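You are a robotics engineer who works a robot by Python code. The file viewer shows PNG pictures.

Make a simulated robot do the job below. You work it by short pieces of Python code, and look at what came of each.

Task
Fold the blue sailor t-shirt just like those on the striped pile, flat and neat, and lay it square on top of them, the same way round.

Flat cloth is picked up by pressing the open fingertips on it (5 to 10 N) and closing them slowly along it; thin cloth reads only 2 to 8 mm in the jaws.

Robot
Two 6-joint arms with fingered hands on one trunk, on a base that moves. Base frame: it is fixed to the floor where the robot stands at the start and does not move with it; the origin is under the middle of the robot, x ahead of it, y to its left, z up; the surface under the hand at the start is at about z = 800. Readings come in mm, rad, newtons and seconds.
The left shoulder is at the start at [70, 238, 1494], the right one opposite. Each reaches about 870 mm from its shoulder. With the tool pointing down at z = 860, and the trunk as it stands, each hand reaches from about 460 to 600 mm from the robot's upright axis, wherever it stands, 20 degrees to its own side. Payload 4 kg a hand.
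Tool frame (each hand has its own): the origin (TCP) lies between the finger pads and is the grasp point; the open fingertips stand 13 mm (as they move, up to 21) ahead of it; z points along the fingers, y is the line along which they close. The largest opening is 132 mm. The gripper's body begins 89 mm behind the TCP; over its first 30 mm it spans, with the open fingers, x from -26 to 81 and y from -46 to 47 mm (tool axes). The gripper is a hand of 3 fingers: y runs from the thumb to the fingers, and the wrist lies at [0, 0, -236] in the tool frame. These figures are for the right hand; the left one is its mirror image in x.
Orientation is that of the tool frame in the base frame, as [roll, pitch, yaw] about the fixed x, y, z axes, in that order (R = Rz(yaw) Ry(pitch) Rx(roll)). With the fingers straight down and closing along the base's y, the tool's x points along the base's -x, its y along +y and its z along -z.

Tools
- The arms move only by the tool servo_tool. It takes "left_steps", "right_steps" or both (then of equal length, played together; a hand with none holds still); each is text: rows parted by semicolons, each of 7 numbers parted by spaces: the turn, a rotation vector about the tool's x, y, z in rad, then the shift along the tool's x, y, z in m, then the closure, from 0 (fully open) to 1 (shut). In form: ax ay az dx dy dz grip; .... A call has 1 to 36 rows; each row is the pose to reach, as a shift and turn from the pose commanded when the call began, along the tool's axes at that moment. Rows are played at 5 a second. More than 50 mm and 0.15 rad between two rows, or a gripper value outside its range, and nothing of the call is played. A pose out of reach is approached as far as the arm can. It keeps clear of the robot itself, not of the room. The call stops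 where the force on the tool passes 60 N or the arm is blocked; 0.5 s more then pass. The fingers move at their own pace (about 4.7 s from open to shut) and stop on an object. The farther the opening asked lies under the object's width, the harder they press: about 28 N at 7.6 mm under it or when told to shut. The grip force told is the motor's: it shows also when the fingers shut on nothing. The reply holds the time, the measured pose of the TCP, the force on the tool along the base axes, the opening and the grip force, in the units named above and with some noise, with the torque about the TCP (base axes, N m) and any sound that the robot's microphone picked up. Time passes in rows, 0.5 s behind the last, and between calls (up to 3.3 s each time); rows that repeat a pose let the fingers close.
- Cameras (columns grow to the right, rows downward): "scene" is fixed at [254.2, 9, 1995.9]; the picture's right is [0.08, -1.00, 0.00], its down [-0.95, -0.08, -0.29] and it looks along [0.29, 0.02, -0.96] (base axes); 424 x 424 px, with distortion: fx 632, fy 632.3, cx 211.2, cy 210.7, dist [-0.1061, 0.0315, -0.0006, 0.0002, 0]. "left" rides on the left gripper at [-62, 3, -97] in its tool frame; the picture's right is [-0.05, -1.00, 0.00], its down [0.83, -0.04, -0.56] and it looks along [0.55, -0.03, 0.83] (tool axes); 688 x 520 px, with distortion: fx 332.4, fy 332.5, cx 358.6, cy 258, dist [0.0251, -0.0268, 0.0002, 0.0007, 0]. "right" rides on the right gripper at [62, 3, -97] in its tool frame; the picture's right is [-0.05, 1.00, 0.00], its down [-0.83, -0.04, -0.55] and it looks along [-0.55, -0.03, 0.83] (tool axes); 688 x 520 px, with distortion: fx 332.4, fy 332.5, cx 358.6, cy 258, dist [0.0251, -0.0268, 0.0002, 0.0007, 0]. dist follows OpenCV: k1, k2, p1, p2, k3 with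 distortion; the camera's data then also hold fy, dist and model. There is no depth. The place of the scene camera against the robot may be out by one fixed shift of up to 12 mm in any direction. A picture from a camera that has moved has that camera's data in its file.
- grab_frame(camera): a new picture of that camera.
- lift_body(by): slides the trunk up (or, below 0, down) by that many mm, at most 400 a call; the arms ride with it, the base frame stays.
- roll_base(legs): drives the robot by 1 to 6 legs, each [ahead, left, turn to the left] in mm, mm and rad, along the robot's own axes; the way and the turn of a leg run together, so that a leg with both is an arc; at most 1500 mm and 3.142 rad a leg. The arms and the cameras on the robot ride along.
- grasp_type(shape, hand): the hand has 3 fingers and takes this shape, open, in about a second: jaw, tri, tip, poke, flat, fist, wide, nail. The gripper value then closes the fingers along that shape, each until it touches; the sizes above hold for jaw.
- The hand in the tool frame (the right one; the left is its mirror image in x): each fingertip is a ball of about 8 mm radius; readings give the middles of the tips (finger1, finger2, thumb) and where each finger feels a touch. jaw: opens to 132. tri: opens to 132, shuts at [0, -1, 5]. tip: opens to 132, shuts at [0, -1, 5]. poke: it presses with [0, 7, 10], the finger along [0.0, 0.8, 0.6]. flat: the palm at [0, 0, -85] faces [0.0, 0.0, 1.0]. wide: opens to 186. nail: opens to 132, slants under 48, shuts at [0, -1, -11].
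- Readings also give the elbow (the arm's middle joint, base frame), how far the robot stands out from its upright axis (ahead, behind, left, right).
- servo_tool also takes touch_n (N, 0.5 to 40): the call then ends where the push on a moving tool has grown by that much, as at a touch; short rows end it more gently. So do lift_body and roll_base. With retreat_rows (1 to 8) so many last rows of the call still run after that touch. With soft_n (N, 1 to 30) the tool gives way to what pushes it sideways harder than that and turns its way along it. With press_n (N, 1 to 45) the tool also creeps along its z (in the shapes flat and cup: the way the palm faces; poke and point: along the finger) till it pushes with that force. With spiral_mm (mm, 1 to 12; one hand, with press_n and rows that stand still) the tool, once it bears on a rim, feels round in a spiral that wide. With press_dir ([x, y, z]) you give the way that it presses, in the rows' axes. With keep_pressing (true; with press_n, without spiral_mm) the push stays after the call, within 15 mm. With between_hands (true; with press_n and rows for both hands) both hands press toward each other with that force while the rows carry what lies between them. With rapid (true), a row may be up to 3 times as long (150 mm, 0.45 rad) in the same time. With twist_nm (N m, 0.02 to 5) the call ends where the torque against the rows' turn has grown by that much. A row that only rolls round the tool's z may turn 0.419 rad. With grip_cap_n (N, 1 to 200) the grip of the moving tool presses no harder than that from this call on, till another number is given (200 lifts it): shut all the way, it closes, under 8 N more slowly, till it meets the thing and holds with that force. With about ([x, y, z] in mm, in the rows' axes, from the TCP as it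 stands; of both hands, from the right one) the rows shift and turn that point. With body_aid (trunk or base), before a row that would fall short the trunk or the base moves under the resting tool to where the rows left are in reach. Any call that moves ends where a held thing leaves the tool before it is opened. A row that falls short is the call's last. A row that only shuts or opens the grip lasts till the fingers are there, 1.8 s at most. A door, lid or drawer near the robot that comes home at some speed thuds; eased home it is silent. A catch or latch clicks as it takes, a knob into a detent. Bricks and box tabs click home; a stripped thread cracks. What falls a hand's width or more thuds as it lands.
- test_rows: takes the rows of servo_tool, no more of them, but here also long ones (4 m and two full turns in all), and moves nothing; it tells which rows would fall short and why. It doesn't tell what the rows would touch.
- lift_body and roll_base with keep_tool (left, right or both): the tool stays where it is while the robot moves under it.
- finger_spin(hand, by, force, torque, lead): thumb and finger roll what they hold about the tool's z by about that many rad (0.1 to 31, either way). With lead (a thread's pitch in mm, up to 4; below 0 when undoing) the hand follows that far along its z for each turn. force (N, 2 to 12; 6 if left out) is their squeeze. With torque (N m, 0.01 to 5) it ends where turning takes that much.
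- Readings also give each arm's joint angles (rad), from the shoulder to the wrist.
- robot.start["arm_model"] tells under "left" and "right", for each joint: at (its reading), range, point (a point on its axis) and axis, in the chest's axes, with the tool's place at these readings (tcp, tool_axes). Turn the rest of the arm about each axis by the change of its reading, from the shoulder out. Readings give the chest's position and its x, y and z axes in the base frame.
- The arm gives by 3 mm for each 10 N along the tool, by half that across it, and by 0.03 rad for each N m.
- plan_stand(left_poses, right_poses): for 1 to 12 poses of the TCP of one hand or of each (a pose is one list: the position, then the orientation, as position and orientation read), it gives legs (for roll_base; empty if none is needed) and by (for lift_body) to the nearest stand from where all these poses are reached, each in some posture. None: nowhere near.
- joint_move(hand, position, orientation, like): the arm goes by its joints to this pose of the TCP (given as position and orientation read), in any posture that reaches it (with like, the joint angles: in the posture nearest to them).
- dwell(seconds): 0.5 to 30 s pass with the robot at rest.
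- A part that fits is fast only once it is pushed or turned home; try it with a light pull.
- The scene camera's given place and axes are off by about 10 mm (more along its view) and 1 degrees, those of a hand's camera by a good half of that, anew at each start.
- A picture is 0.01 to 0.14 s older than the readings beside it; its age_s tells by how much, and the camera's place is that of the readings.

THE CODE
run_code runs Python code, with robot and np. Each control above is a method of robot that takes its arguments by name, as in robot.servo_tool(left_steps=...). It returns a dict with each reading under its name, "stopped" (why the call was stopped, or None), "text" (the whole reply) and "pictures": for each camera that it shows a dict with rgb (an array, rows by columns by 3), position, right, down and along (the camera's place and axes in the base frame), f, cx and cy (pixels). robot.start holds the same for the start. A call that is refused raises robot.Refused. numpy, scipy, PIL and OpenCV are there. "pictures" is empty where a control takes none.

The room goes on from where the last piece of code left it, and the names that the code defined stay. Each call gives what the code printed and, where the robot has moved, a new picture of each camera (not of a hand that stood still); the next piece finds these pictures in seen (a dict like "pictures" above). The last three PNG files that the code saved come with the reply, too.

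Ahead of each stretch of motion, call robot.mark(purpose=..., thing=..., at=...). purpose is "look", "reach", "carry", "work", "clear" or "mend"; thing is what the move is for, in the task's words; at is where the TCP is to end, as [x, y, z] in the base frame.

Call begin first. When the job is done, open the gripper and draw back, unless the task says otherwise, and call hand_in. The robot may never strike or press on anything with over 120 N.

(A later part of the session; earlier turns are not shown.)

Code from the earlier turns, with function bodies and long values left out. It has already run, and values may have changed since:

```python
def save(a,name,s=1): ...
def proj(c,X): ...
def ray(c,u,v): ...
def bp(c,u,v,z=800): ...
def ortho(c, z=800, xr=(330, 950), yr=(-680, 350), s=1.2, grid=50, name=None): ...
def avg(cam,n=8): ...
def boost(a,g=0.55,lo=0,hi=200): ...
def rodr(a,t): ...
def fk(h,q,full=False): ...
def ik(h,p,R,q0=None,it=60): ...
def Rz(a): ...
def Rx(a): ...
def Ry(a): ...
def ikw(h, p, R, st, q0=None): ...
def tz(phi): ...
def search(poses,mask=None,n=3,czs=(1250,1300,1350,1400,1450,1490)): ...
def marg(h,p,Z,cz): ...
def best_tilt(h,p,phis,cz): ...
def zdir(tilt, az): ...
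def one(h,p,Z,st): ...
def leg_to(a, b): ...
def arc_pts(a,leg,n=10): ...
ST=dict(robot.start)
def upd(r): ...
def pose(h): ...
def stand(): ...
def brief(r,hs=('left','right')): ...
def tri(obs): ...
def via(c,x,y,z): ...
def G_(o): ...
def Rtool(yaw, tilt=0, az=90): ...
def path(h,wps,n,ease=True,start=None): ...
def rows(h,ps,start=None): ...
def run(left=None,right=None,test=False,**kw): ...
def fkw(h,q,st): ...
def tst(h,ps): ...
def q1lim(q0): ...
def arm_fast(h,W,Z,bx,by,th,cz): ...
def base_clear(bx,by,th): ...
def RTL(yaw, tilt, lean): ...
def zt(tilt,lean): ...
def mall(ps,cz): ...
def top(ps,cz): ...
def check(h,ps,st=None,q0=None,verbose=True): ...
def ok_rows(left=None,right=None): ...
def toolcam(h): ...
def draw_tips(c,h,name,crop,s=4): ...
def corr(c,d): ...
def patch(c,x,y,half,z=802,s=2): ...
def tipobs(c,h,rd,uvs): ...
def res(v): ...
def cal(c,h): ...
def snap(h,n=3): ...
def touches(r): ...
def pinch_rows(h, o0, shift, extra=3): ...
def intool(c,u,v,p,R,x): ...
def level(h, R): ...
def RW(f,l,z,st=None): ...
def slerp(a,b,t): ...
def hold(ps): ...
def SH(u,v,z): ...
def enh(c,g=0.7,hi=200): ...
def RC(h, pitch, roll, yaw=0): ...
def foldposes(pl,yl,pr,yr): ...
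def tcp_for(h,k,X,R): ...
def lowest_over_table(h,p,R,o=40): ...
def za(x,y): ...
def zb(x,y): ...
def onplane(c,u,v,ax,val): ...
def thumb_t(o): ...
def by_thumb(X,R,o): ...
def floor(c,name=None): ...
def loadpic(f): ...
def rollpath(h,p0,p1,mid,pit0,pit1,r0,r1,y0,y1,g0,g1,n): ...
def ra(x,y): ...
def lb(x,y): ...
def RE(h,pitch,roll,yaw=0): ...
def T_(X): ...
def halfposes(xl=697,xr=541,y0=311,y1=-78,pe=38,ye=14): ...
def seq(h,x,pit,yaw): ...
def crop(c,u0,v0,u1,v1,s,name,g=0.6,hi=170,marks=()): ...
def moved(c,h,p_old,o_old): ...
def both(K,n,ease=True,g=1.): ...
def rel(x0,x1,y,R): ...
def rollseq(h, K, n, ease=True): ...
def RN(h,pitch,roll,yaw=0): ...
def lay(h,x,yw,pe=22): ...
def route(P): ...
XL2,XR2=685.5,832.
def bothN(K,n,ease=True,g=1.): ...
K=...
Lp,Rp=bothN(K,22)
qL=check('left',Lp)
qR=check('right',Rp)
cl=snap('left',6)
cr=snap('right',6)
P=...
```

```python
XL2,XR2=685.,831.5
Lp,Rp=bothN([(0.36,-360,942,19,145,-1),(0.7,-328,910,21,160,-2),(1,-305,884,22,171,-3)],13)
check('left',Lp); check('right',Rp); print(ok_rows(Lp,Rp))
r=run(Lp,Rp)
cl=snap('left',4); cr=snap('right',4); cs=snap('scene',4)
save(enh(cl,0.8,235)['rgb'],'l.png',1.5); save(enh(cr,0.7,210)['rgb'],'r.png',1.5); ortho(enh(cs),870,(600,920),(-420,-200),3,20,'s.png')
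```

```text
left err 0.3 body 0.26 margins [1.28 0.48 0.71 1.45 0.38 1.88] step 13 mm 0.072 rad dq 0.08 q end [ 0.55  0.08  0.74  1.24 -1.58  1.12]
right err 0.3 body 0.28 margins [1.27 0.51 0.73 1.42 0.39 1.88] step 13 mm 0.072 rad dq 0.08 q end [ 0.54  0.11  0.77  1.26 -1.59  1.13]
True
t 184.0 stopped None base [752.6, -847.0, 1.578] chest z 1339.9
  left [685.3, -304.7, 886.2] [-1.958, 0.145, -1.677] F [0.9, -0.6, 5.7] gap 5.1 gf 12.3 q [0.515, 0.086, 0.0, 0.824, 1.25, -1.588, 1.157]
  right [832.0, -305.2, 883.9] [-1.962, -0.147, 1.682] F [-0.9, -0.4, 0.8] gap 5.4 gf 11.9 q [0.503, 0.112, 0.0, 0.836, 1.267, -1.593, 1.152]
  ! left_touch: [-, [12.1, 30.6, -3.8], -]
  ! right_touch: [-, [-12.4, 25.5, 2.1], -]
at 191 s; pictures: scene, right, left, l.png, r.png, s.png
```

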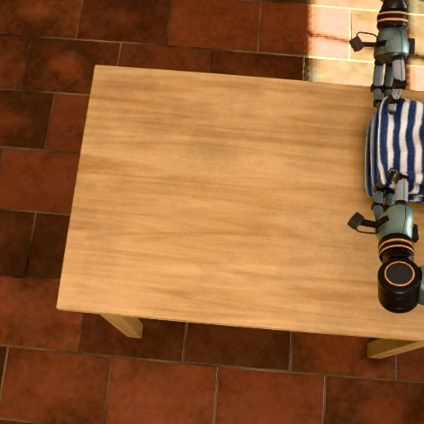

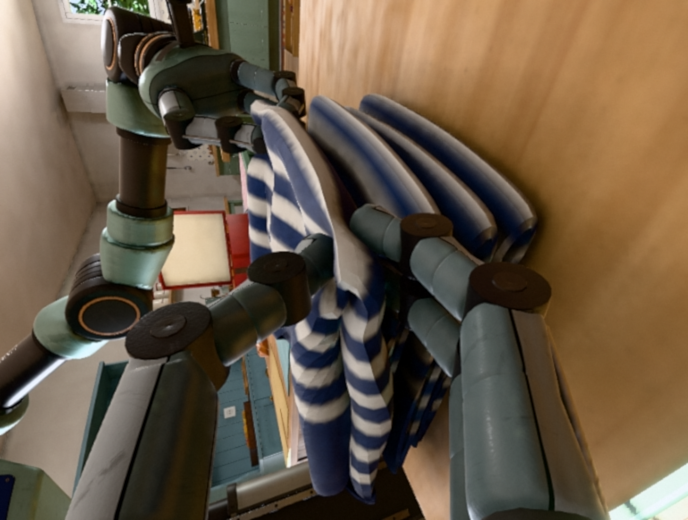

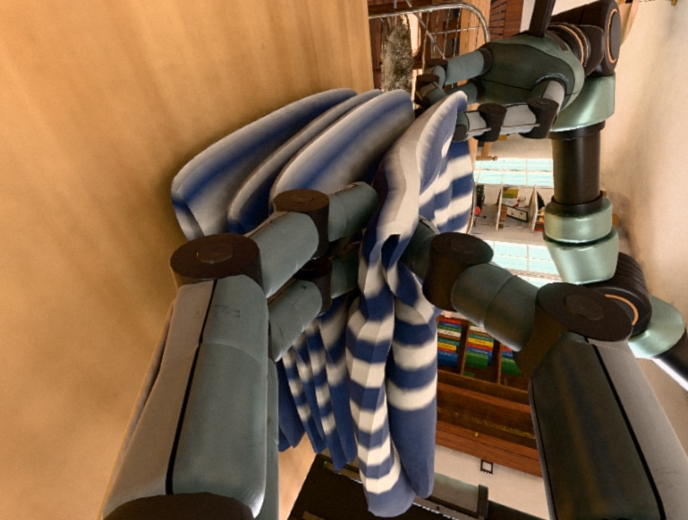

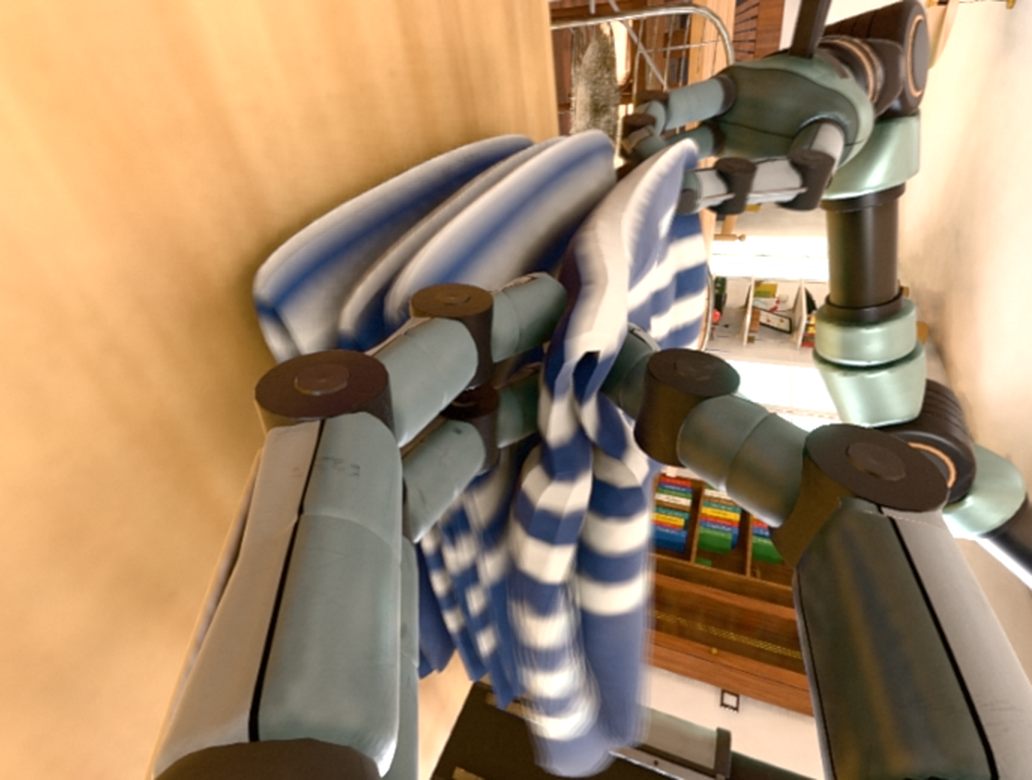

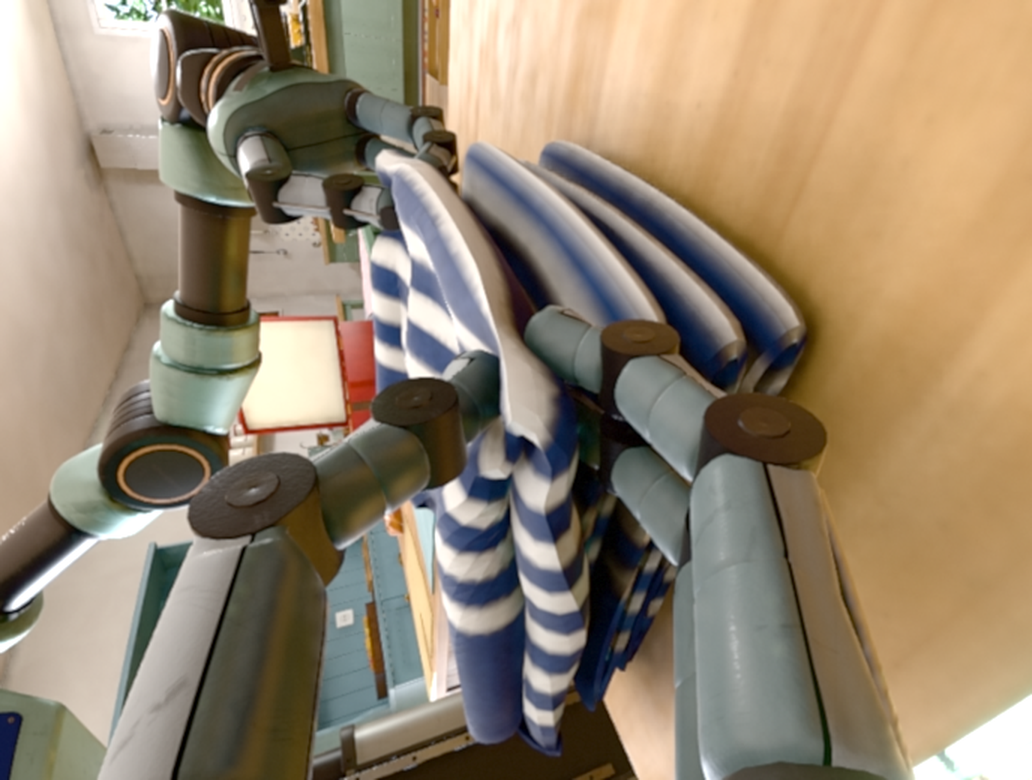

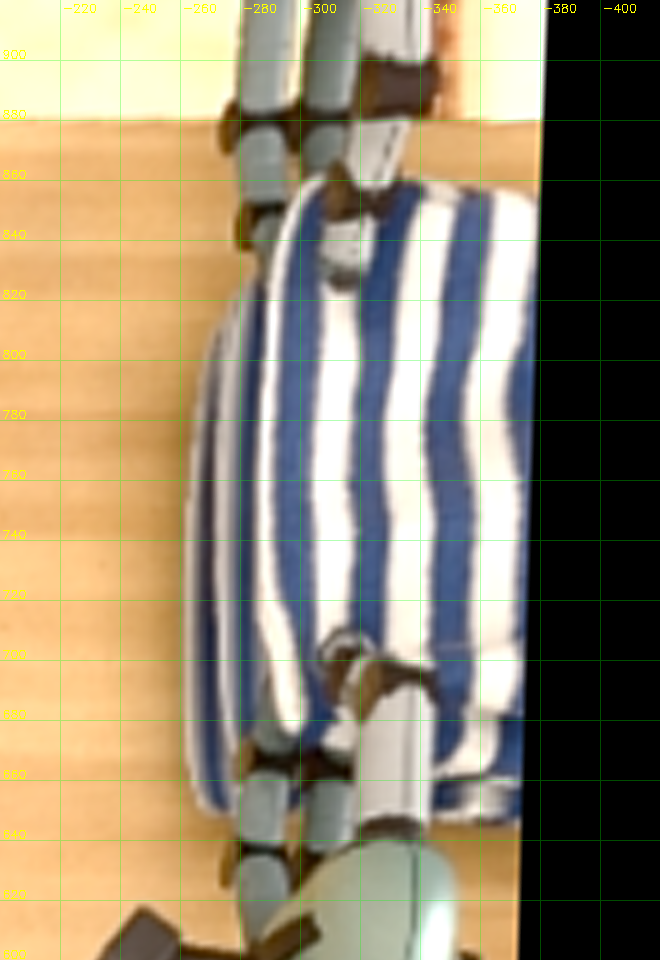

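```python
cl=snap('left',4); cr=snap('right',4); cs=snap('scene',4)
P=[((x,y,855),(0,255,0)) for x in(669,843) for y in range(-478,-280,20)]
crop(cr,260,300,460,520,5,'r.png',g=0.55,hi=190,marks=P); crop(cl,260,300,460,520,5,'l.png',g=0.7,hi=230,marks=P)
print(cl['position'],cr['position'])
```

```text
[ 593.727 -239.638  918.55 ] [ 920.131 -233.264  923.139]
at 192 s; pictures: r.png, l.png
```

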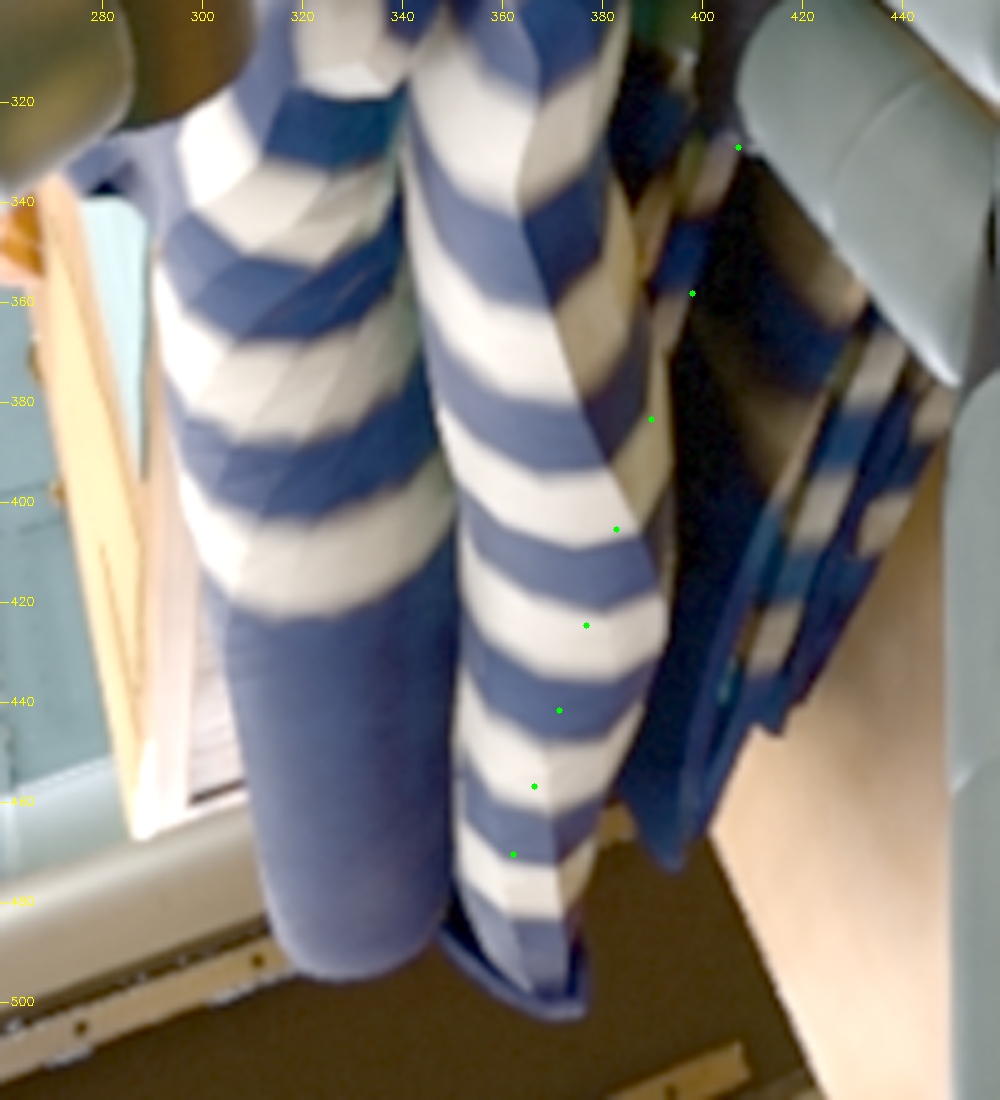

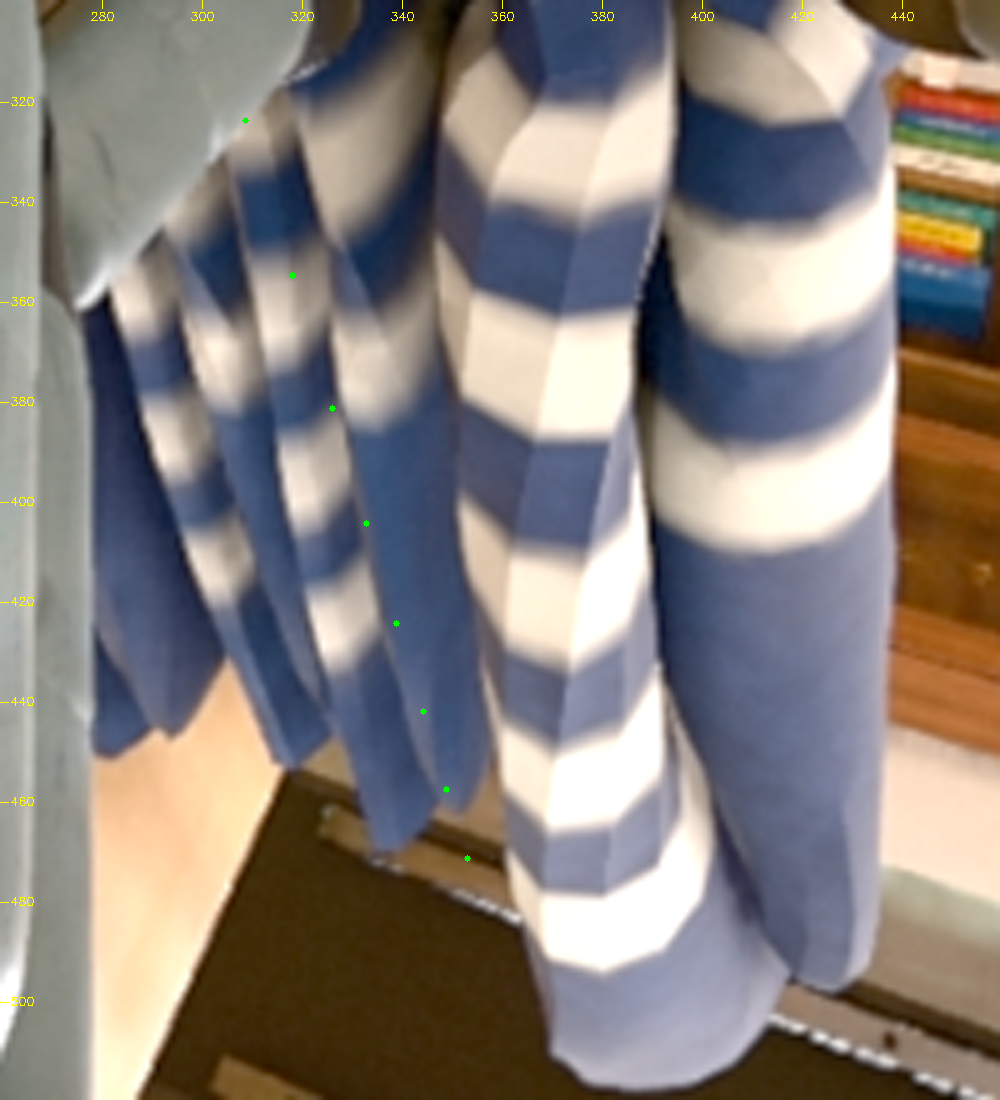

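```python
for nm,c,(u,v),y in (('pile shoulder L',cl,(351,461),-477),('pile hem L',cl,(336,469),-480),('hem L',cl,(388,516),-482),('hem L lo',cl,(371,509),-482),('stripe L',cl,(378,493),-443),('stripe4 L',cl,(374,433),-391),('shoulder L',cl,(425,497),-470),('shoulder stripe L',cl,(410,409),-385),('pile stripe L',cl,(335,385),-398),
   ('pile hem R',cr,(393,473),-480),('hem R',cr,(372,503),-490),('stripe R',cr,(367,483),-448),('stripe4 R',cr,(378,435),-396),('shoulder R',cr,(330,495),-488),('shoulder stripe R',cr,(318,423),-392)):
    print(nm,onplane(c,u,v,1,y))
```

```text
pile shoulder L [ 673.9 -477.   851.7]
pile hem L [ 667.2 -480.   843.1]
hem L [ 654.5 -482.   882.9]
hem L lo [ 654.4 -482.   872.1]
stripe L [ 652.5 -443.   880.7]
stripe4 L [ 658.8 -391.   881.5]
shoulder L [ 667.3 -470.   902.3]
shoulder stripe L [ 671.2 -385.   895. ]
pile stripe L [ 679.2 -398.   851.6]
pile hem R [ 850.7 -480.   835. ]
hem R [ 859.4 -490.   852.8]
stripe R [ 859.4 -448.   863.2]
stripe4 R [ 857.  -396.   864.6]
shoulder R [ 846.6 -488.   877.9]
shoulder stripe R [ 844.4 -392.   891.4]
at 192 s; pictures: none, as the robot has not moved
```

```python
g=G_(21)
def rel2(h,x0,x1,z0):
    R0_=RN(h,22,171,-3); ps=[(np.array([x0,-302.5,z0+2]),R0_,1.),(np.array([x0,-301,z0+3]),R0_,1.)]
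    ps+=[(np.array([x0,-301,z0+3+s]),R0_,g) for s in (2.5,5,7,7)]
    ps+=[(np.array([x0+(x1-x0)*s,-301-3*s,z0+10-2*s]),RN(h,22,171,-3+5*s),g) for s in (0.1,0.26,0.46,0.68,0.87,1)]
    return ps
Lp=rel2('left',685.5,626,886); Rp=rel2('right',832,891,884)
check('left',Lp); check('right',Rp); print(ok_rows(Lp,Rp))
robot.mark(purpose="clear",thing="folded blue sailor t-shirt on the striped pile",at=[891,-304,892])
r=run(Lp,Rp)
cl=snap('left',4); cr=snap('right',4); cs=snap('scene',4)
save(enh(cl,0.8,235)['rgb'],'l.png',1.5); save(enh(cr,0.7,210)['rgb'],'r.png',1.5); ortho(enh(cs),875,(600,920),(-420,-200),3,20,'s.png')
```

```text
left err 0.3 body 0.28 margins [1.63 0.48 0.7  1.51 0.41 1.82] step 13 mm 0.019 rad dq 0.03 q end [ 0.48  0.2   0.87  1.35 -1.59  1.18]
right err 0.2 body 0.31 margins [1.62 0.51 0.71 1.49 0.41 1.82] step 13 mm 0.019 rad dq 0.02 q end [ 0.47  0.22  0.87  1.38 -1.59  1.18]
True
t 195.0 stopped None base [752.6, -847.0, 1.578] chest z 1339.9
  left [625.4, -304.3, 891.8] [-1.962, 0.148, -1.599] F [0.4, 0.1, -0.1] gap 20.7 gf 0.0 q [0.452, 0.201, 0.0, 0.918, 1.356, -1.588, 1.196]
  right [891.2, -304.6, 891.3] [-1.956, -0.14, 1.599] F [-1.0, -0.3, -0.6] gap 12.9 gf 0.7 q [0.443, 0.229, 0.0, 0.916, 1.388, -1.592, 1.197]
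at 195 s; pictures: scene, right, left, l.png, r.png, s.png
```

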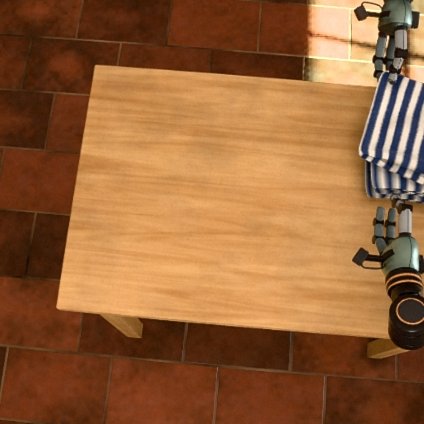

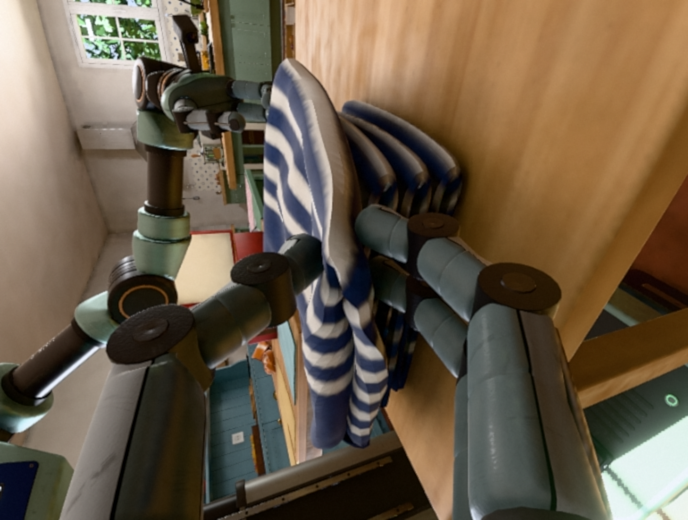

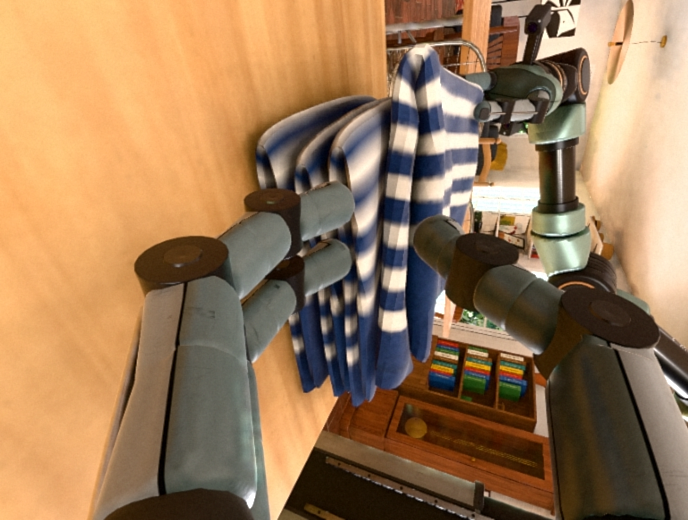

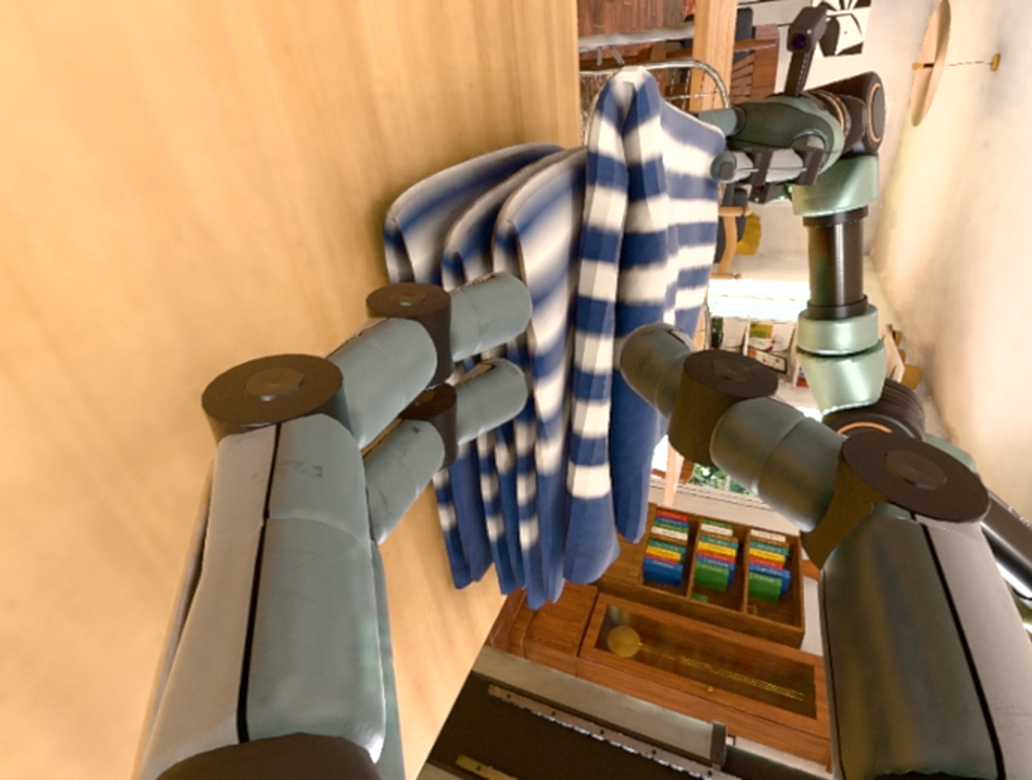

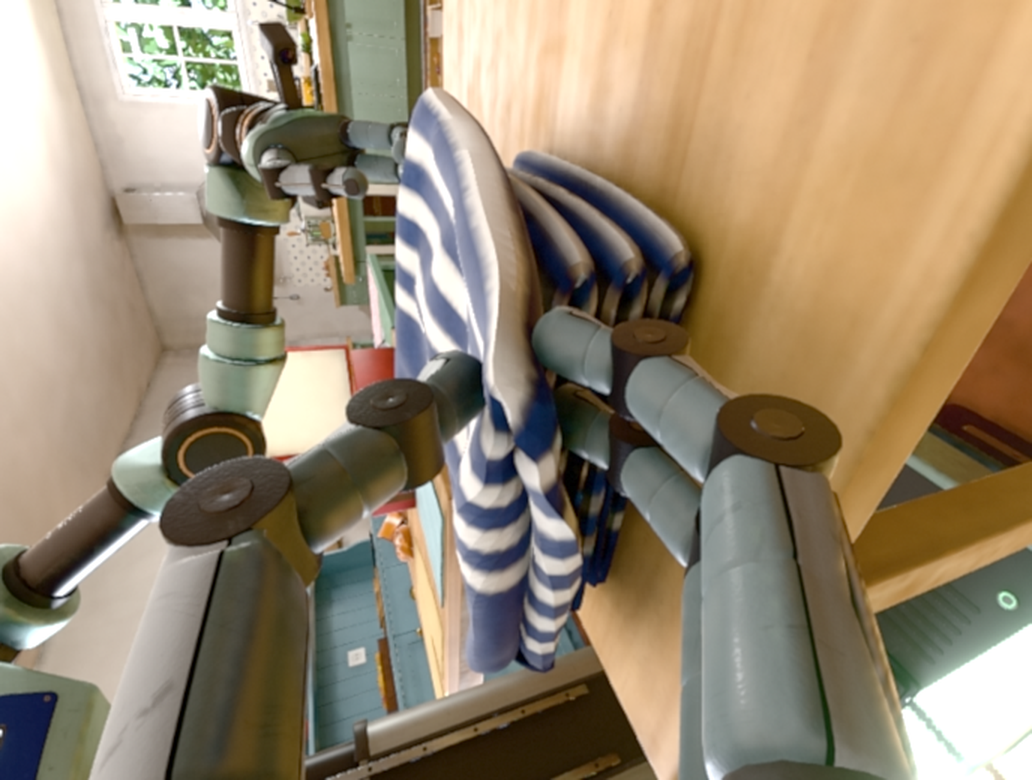

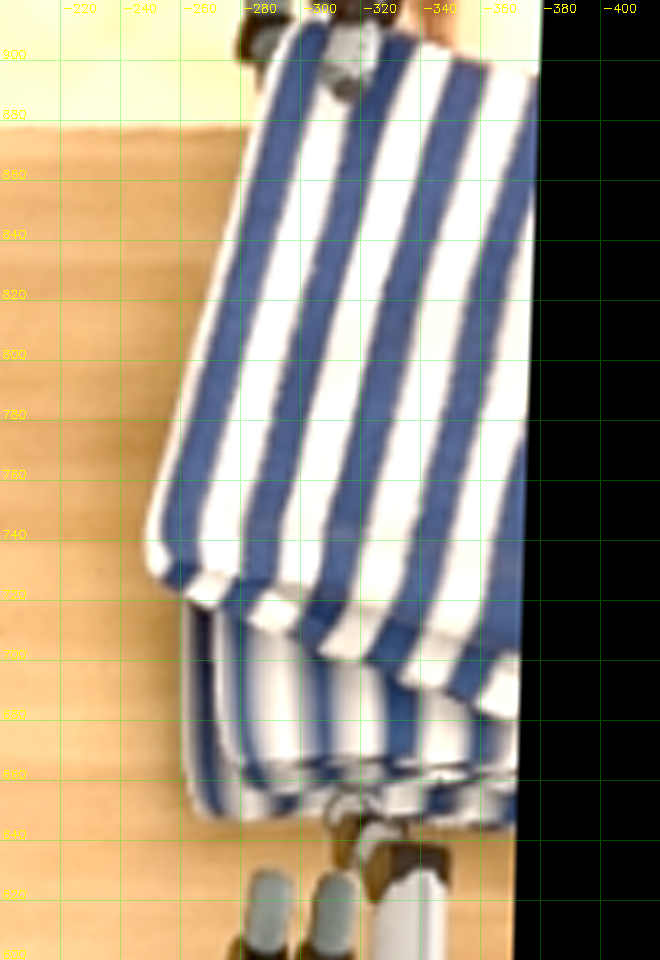

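```python
cs=snap('scene',6); cr=snap('right',5); cl=snap('left',5)
ortho(enh(cs),885,(640,960),(-400,-200),3.2,20,'s.png')
crop(cr,240,180,460,470,3.5,'r.png',g=0.6,hi=200)
print(ST['right_fingertips'],ST['right_touch'])
for yw in(-6,-9,-11):
    check('right',[(np.array([840,-299,890.]),RN('right',22,171,yw),1)])
for p in((690,-335,965),(705,-335,895)):
    check('left',[(np.array(p,float),RN('left',45,171,8),1)])
print('left fold corner',tri([(cl,421,45),(cr,287,59)]))
```

```text
[[12.1, 13.4, 5.0], [-11.8, 12.6, 4.1], [-0.7, -14.1, 4.1]] [None, [-12.4, 25.5, 2.1], None]
right err 0.0 body 0.34 margins [1.78 0.52 0.59 1.62 0.38 1.95] step 0 mm 0.000 rad dq 0.00 q end [ 0.63  0.12  0.63  1.24 -1.63  1.06]
right err 0.1 body 0.36 margins [1.87 0.51 0.43 1.65 0.35 2.03] step 0 mm 0.000 rad dq 0.00 q end [ 0.72  0.11  0.47  1.21 -1.65  0.97]
right err 0.3 body 0.39 margins [1.98 0.51 0.23 1.69 0.36 2.13] step 0 mm 0.000 rad dq 0.00 q end [ 0.83  0.11  0.27  1.17 -1.64  0.87]
left err 0.0 body 0.12 margins [1.44 0.37 0.85 2.1  0.26 1.23] step 0 mm 0.000 rad dq 0.00 q end [ 0.29 -0.03  1.66  0.76 -1.75  1.78]
left err 0.0 body 0.08 margins [1.4  0.33 1.02 2.15 0.41 1.37] step 0 mm 0.000 rad dq 0.00 q end [ 0.25 -0.07  1.49  0.71 -1.59  1.63]
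left fold corner (array([ 738.419, -248.057,  879.048]), [array([0.1, 1.7]), array([ 0.1, -1.4])])
at 195 s; pictures: s.png, r.png
```

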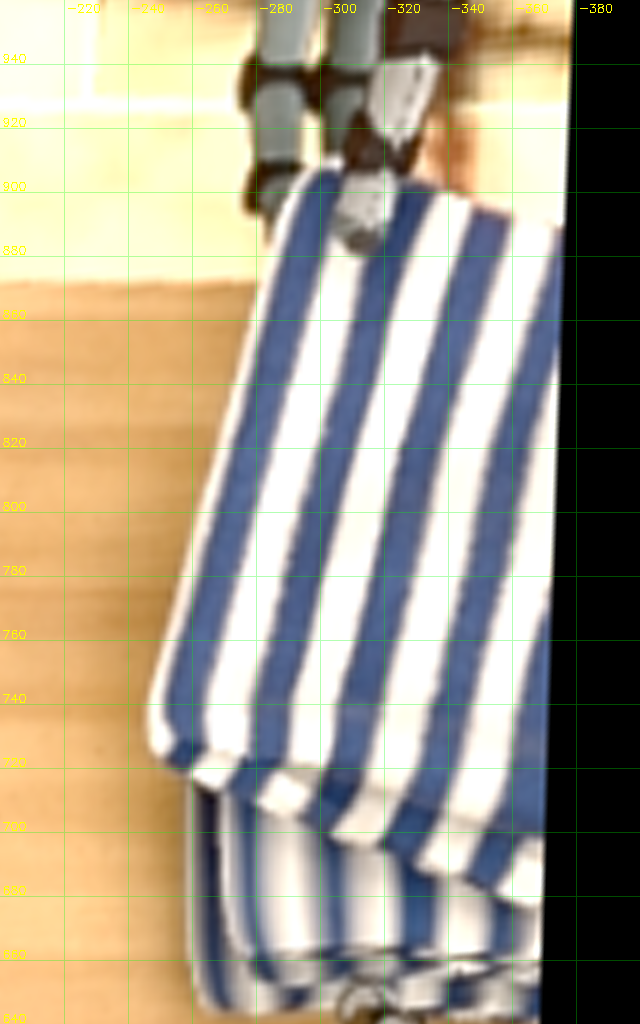

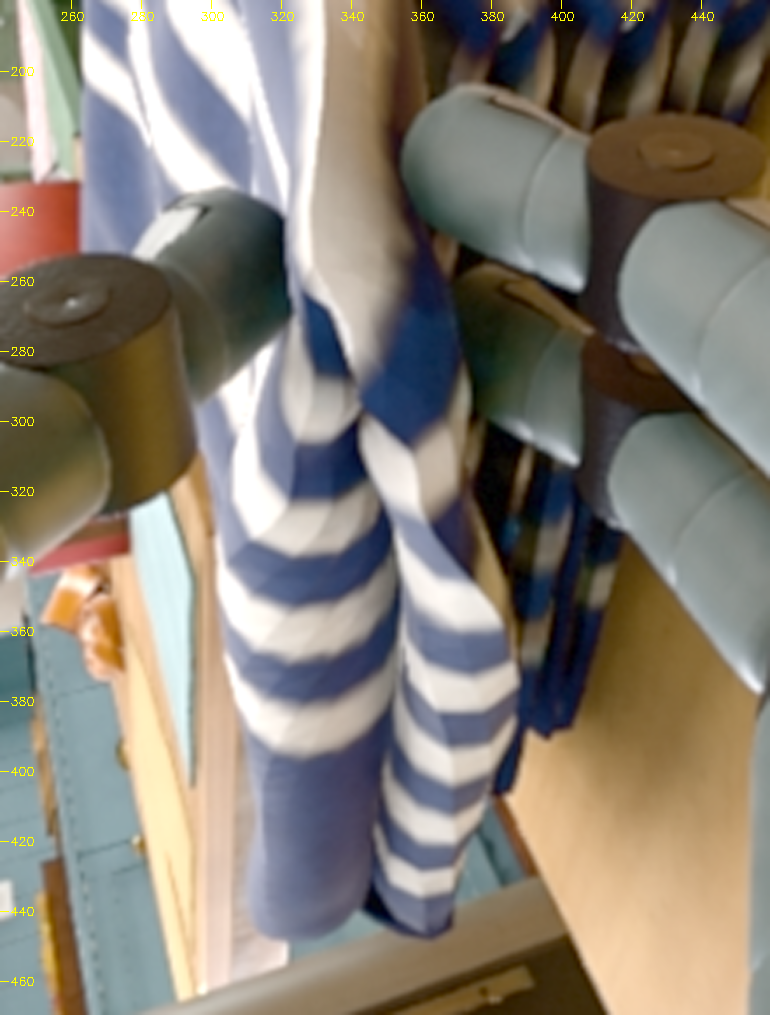

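```python
pR,RRc=pose('right'); pL,RLc=pose('left')
Rp=[(pR.copy(),RRc,1.)]*3+[(p,R,1.) for p,R,g in path('right',[(1,(836,-300,891),RN('right',22,171,-9),1.)],11)]
RLp=RN('left',44,171,8)
Lp=path('left',[(0.5,(630,-312,950),RN('left',33,171,5),G_(21)),(1,(680,-335,968),RLp,G_(21))],14)
check('left',Lp); check('right',Rp); print(ok_rows(Lp,Rp))
robot.mark(purpose="mend",thing="folded blue sailor t-shirt: turn it back square on the pile",at=[836,-300,891])
r=run(Lp,Rp)
cl=snap('left',4); cr=snap('right',4); cs=snap('scene',4)
save(enh(cl,0.8,235)['rgb'],'l.png',1.5); save(enh(cr,0.7,210)['rgb'],'r.png',1.5); ortho(enh(cs),880,(600,920),(-420,-200),3,20,'s.png')
```

```text
left err 0.2 body 0.16 margins [1.44 0.41 0.85 1.53 0.26 1.22] step 10 mm 0.034 rad dq 0.08 q end [ 0.29  0.01  1.66  0.82 -1.74  1.78]
right err 0.3 body 0.35 margins [1.63 0.51 0.47 1.49 0.35 1.83] step 6 mm 0.020 rad dq 0.04 q end [ 0.7   0.1   0.51  1.21 -1.65  0.99]
True
t 199.0 stopped None base [752.6, -847.0, 1.578] chest z 1339.9
  left [679.9, -335.1, 969.0] [-2.335, 0.114, -1.538] F [0.2, 0.1, 0.0] gap 20.7 gf 0.1 q [0.269, 0.012, 0.0, 1.698, 0.831, -1.744, 1.792]
  right [836.2, -299.8, 891.1] [-1.958, -0.147, 1.784] F [0.2, -0.4, 0.2] gap 10.5 gf 11.7 q [0.642, 0.108, 0.0, 0.625, 1.225, -1.669, 1.042]
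at 199 s; pictures: scene, right, left, l.png, r.png, s.png
```

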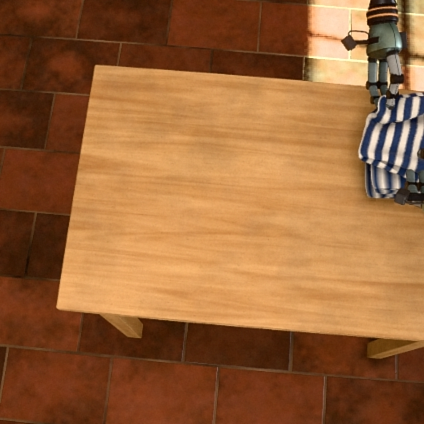

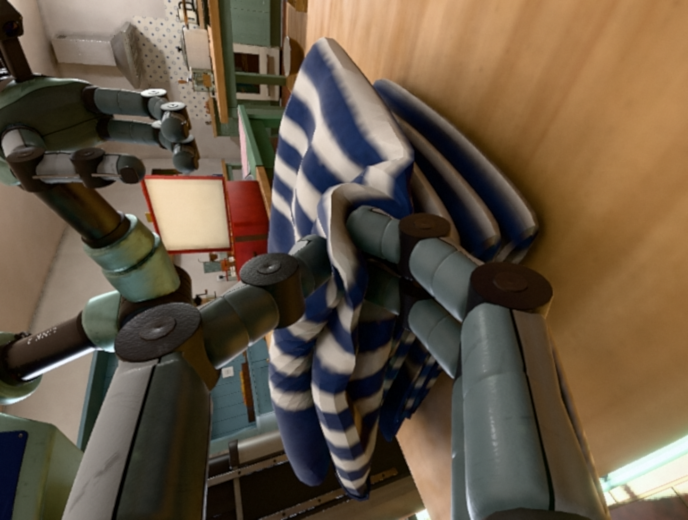

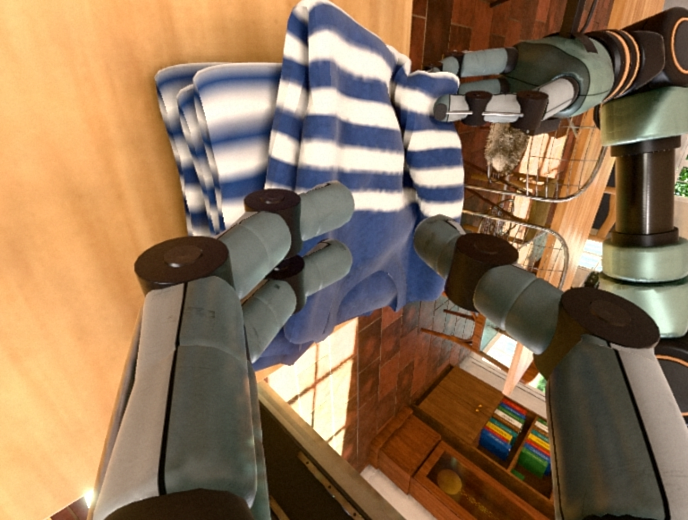

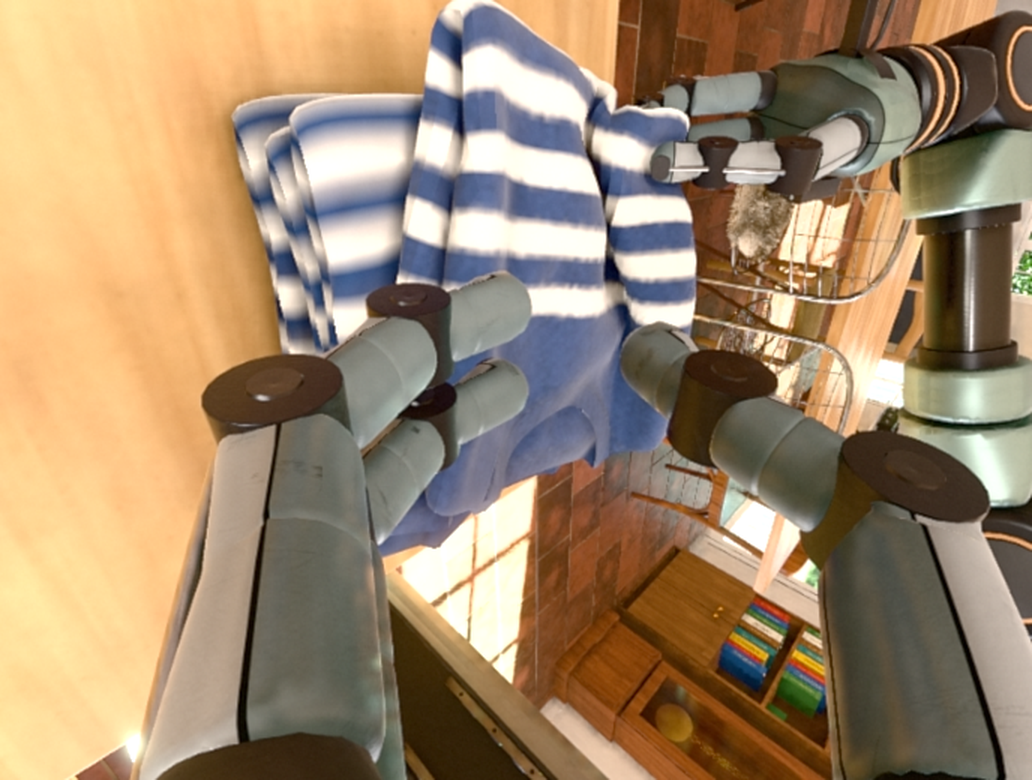

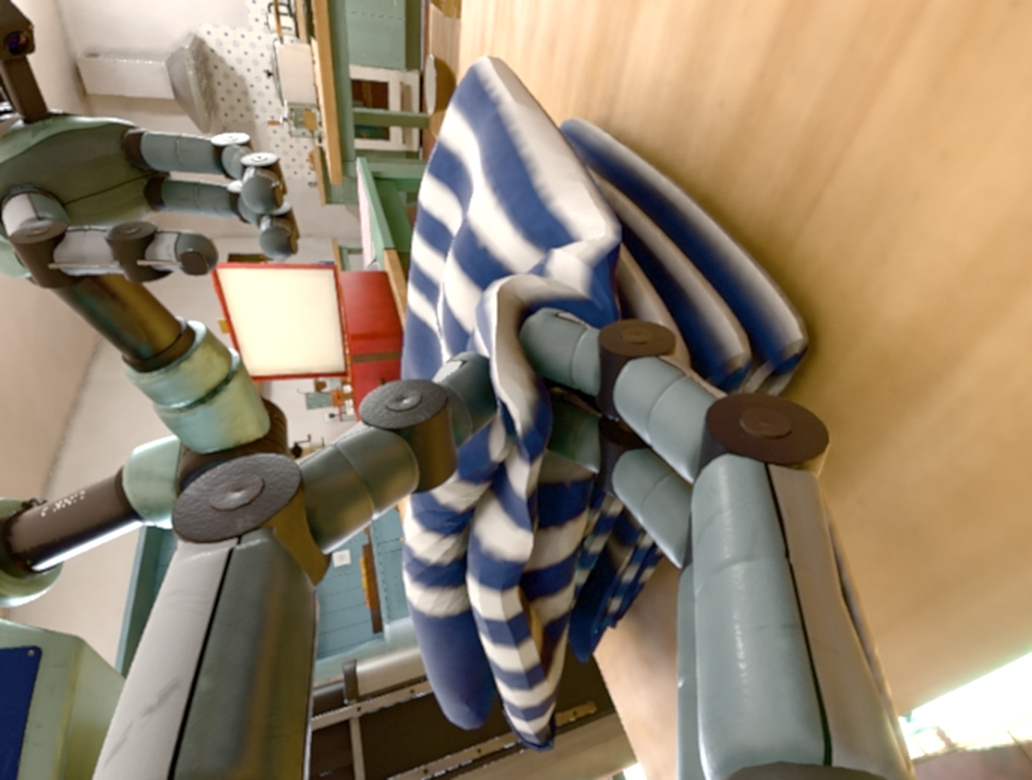

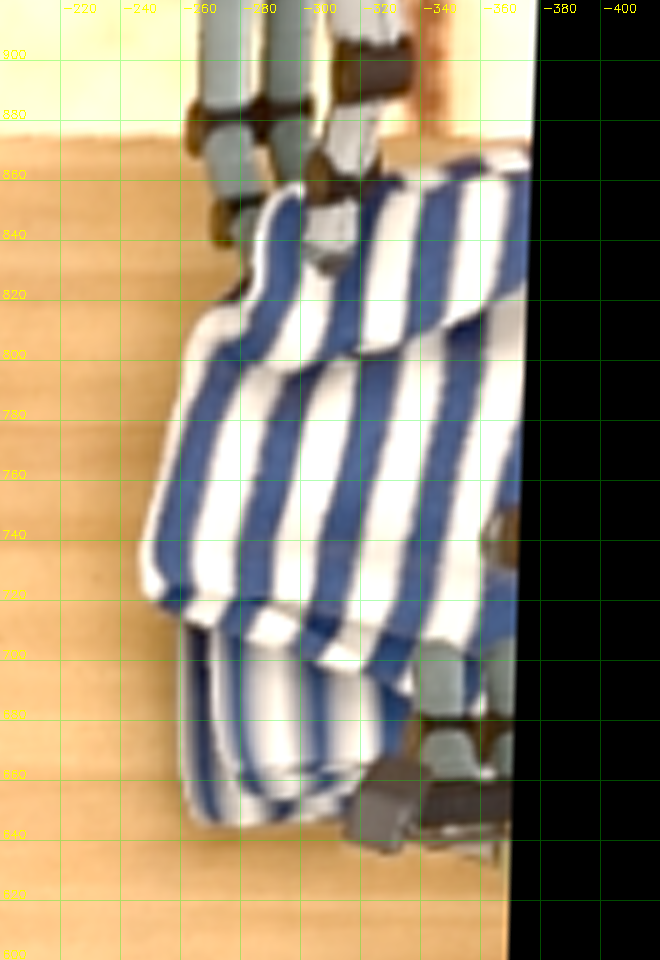

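```python
print('corner',tri([(cl,310,3),(cr,325,38)]))
for cz in(1290,1260,1240):
    st=(752.6,-847,1.578,cz); print(cz)
    for yw in(-5,-9):
        check('left',[(np.array([x,-259,878.]),RN('left',22,174,yw),1) for x in(665,738)],st)
    check('left',[(np.array([682,-508,1060.]),RN('left',15,90,3),1)],st,q0=np.array([-0.3,0.2,2.0,1.4,-1.3,0.5]))
    check('right',[(np.array([836,-508,1060.]),RN('right',15,90,3),1)],st,q0=np.array([-0.3,0.2,2.0,1.4,-1.3,0.5]))
    check('right',[(pose('right')[0],pose('right')[1],1)],st)
check('left',[(np.array([665,-258,965.]),RN('left',22,174,-5),1)])
```

```text
corner (array([ 733.614, -249.319,  873.518]), [array([-0., -0.]), array([0., 0.])])
1290
left err 0.3 body 0.26 margins [1.95 0.39 0.34 1.64 0.39 1.85] step 73 mm 0.000 rad dq 0.12 q end [ 0.8  -0.01  0.47  1.17 -1.53  1.16]
left err 76.3 body 0.31 margins [1.94 0.39 0.   1.69 0.33 1.95] step 73 mm 0.000 rad dq 0.33 q end [ 1.03 -0.01  0.03  1.15 -1.5   0.94]
left err 0.0 body 0.60 margins [0.98 0.86 0.23 1.19 0.64 2.44] step 0 mm 0.000 rad dq 0.00 q end [-0.17  0.46  2.28  1.67 -1.37  0.56]
right err 0.1 body 0.71 margins [0.95 0.97 0.23 1.11 0.73 2.47] step 0 mm 0.000 rad dq 0.00 q end [-0.2   0.57  2.29  1.75 -1.28  0.53]
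right err 0.0 body 0.33 margins [1.75 0.52 0.82 1.61 0.27 1.78] step 0 mm 0.000 rad dq 0.00 q end [ 0.59  0.12  0.86  1.26 -1.73  1.22]
1260
left err 0.2 body 0.24 margins [1.87 0.39 0.62 1.62 0.33 1.7 ] step 73 mm 0.000 rad dq 0.12 q end [ 0.72 -0.01  0.7   1.17 -1.6   1.3 ]
left err 0.2 body 0.27 margins [1.99 0.39 0.39 1.67 0.3  1.81] step 73 mm 0.000 rad dq 0.12 q end [ 0.83 -0.01  0.5   1.15 -1.62  1.19]
left err 0.2 body 0.65 margins [1.03 0.92 0.18 1.15 0.67 2.35] step 0 mm 0.000 rad dq 0.00 q end [-0.12  0.52  2.34  1.71 -1.34  0.66]
right err 0.2 body 0.78 margins [0.99 1.05 0.17 1.07 0.78 2.38] step 0 mm 0.000 rad dq 0.00 q end [-0.16  0.64  2.34  1.79 -1.23  0.62]
right err 0.0 body 0.33 margins [1.73 0.53 0.95 1.58 0.24 1.67] step 0 mm 0.000 rad dq 0.00 q end [ 0.57  0.12  0.99  1.28 -1.77  1.33]
1240
left err 0.3 body 0.23 margins [1.85 0.39 0.73 1.6  0.3  1.62] step 73 mm 0.000 rad dq 0.13 q end [ 0.7  -0.01  0.81  1.17 -1.63  1.38]
left err 0.0 body 0.26 margins [1.94 0.39 0.56 1.64 0.26 1.71] step 73 mm 0.000 rad dq 0.12 q end [ 0.79 -0.01  0.65  1.16 -1.66  1.29]
left err 0.3 body 0.69 margins [1.07 0.95 0.15 1.13 0.69 2.28] step 0 mm 0.000 rad dq 0.00 q end [-0.08  0.55  2.37  1.73 -1.32  0.72]
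right err 0.3 body 0.83 margins [1.03 1.1  0.14 1.04 0.81 2.33] step 0 mm 0.000 rad dq 0.00 q end [-0.12  0.69  2.37  1.82 -1.2   0.67]
right err 0.0 body 0.33 margins [1.72 0.53 1.02 1.56 0.22 1.61] step 0 mm 0.000 rad dq 0.00 q end [ 0.57  0.13  1.06  1.3  -1.79  1.39]
left err 0.1 body 0.37 margins [1.89 0.52 0.65 1.62 0.32 1.73] step 0 mm 0.000 rad dq 0.00 q end [ 0.74  0.11  0.69  1.25 -1.69  1.27]
at 199 s; pictures: none, as the robot has not moved
```

```python
RLg=RN('left',22,174,-6)
Lp=path('left',[(1,(680,-255,963),RLg,G_(52))],7)
Lp=[(p,R,G_(52)) for p,R,g in Lp]
check('left',Lp); print(ok_rows(Lp))
robot.mark(purpose="mend",thing="left fold corner of the blue sailor t-shirt",at=[738,-260,878])
r=run(Lp)
r=upd(robot.lift_body(by=-85,keep_tool='right')); brief(r)
cl=snap('left',4); cr=snap('right',4); cs=snap('scene',4)
save(enh(cl,0.8,235)['rgb'],'l.png',1.5); save(enh(cr,0.7,210)['rgb'],'r.png',1.5); ortho(enh(cs),865,(600,920),(-400,-200),3,20,'s.png')
```

```text
left err 0.1 body 0.18 margins [1.47 0.43 0.58 1.64 0.29 1.25] step 14 mm 0.074 rad dq 0.20 q end [ 0.78  0.09  0.61  1.22 -1.67  1.24]
True
t 201.1 stopped None base [752.6, -847.0, 1.578] chest z 1339.9
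  left [679.6, -254.4, 961.6] [-1.958, 0.089, -1.719] F [0.6, 0.0, 0.6] gap 50.7 gf 0.0 q [0.745, 0.087, 0.0, 0.686, 1.225, -1.689, 1.271]
t 203.3 stopped None base [752.6, -847.0, 1.578] chest z 1254.3
  left [679.9, -254.4, 877.2] [-1.96, 0.091, -1.719] F [0.5, -0.2, 0.3] gap 50.7 gf 0.0 q [0.744, 0.087, 0.0, 0.691, 1.223, -1.689, 1.276]
  right [835.3, -300.1, 891.9] [-1.96, -0.147, 1.782] F [-0.2, -0.3, -0.1] gap 10.5 gf 11.6 q [0.539, 0.127, 0.0, 1.075, 1.297, -1.778, 1.377]
at 205 s; pictures: scene, left, l.png, r.png, s.png
```

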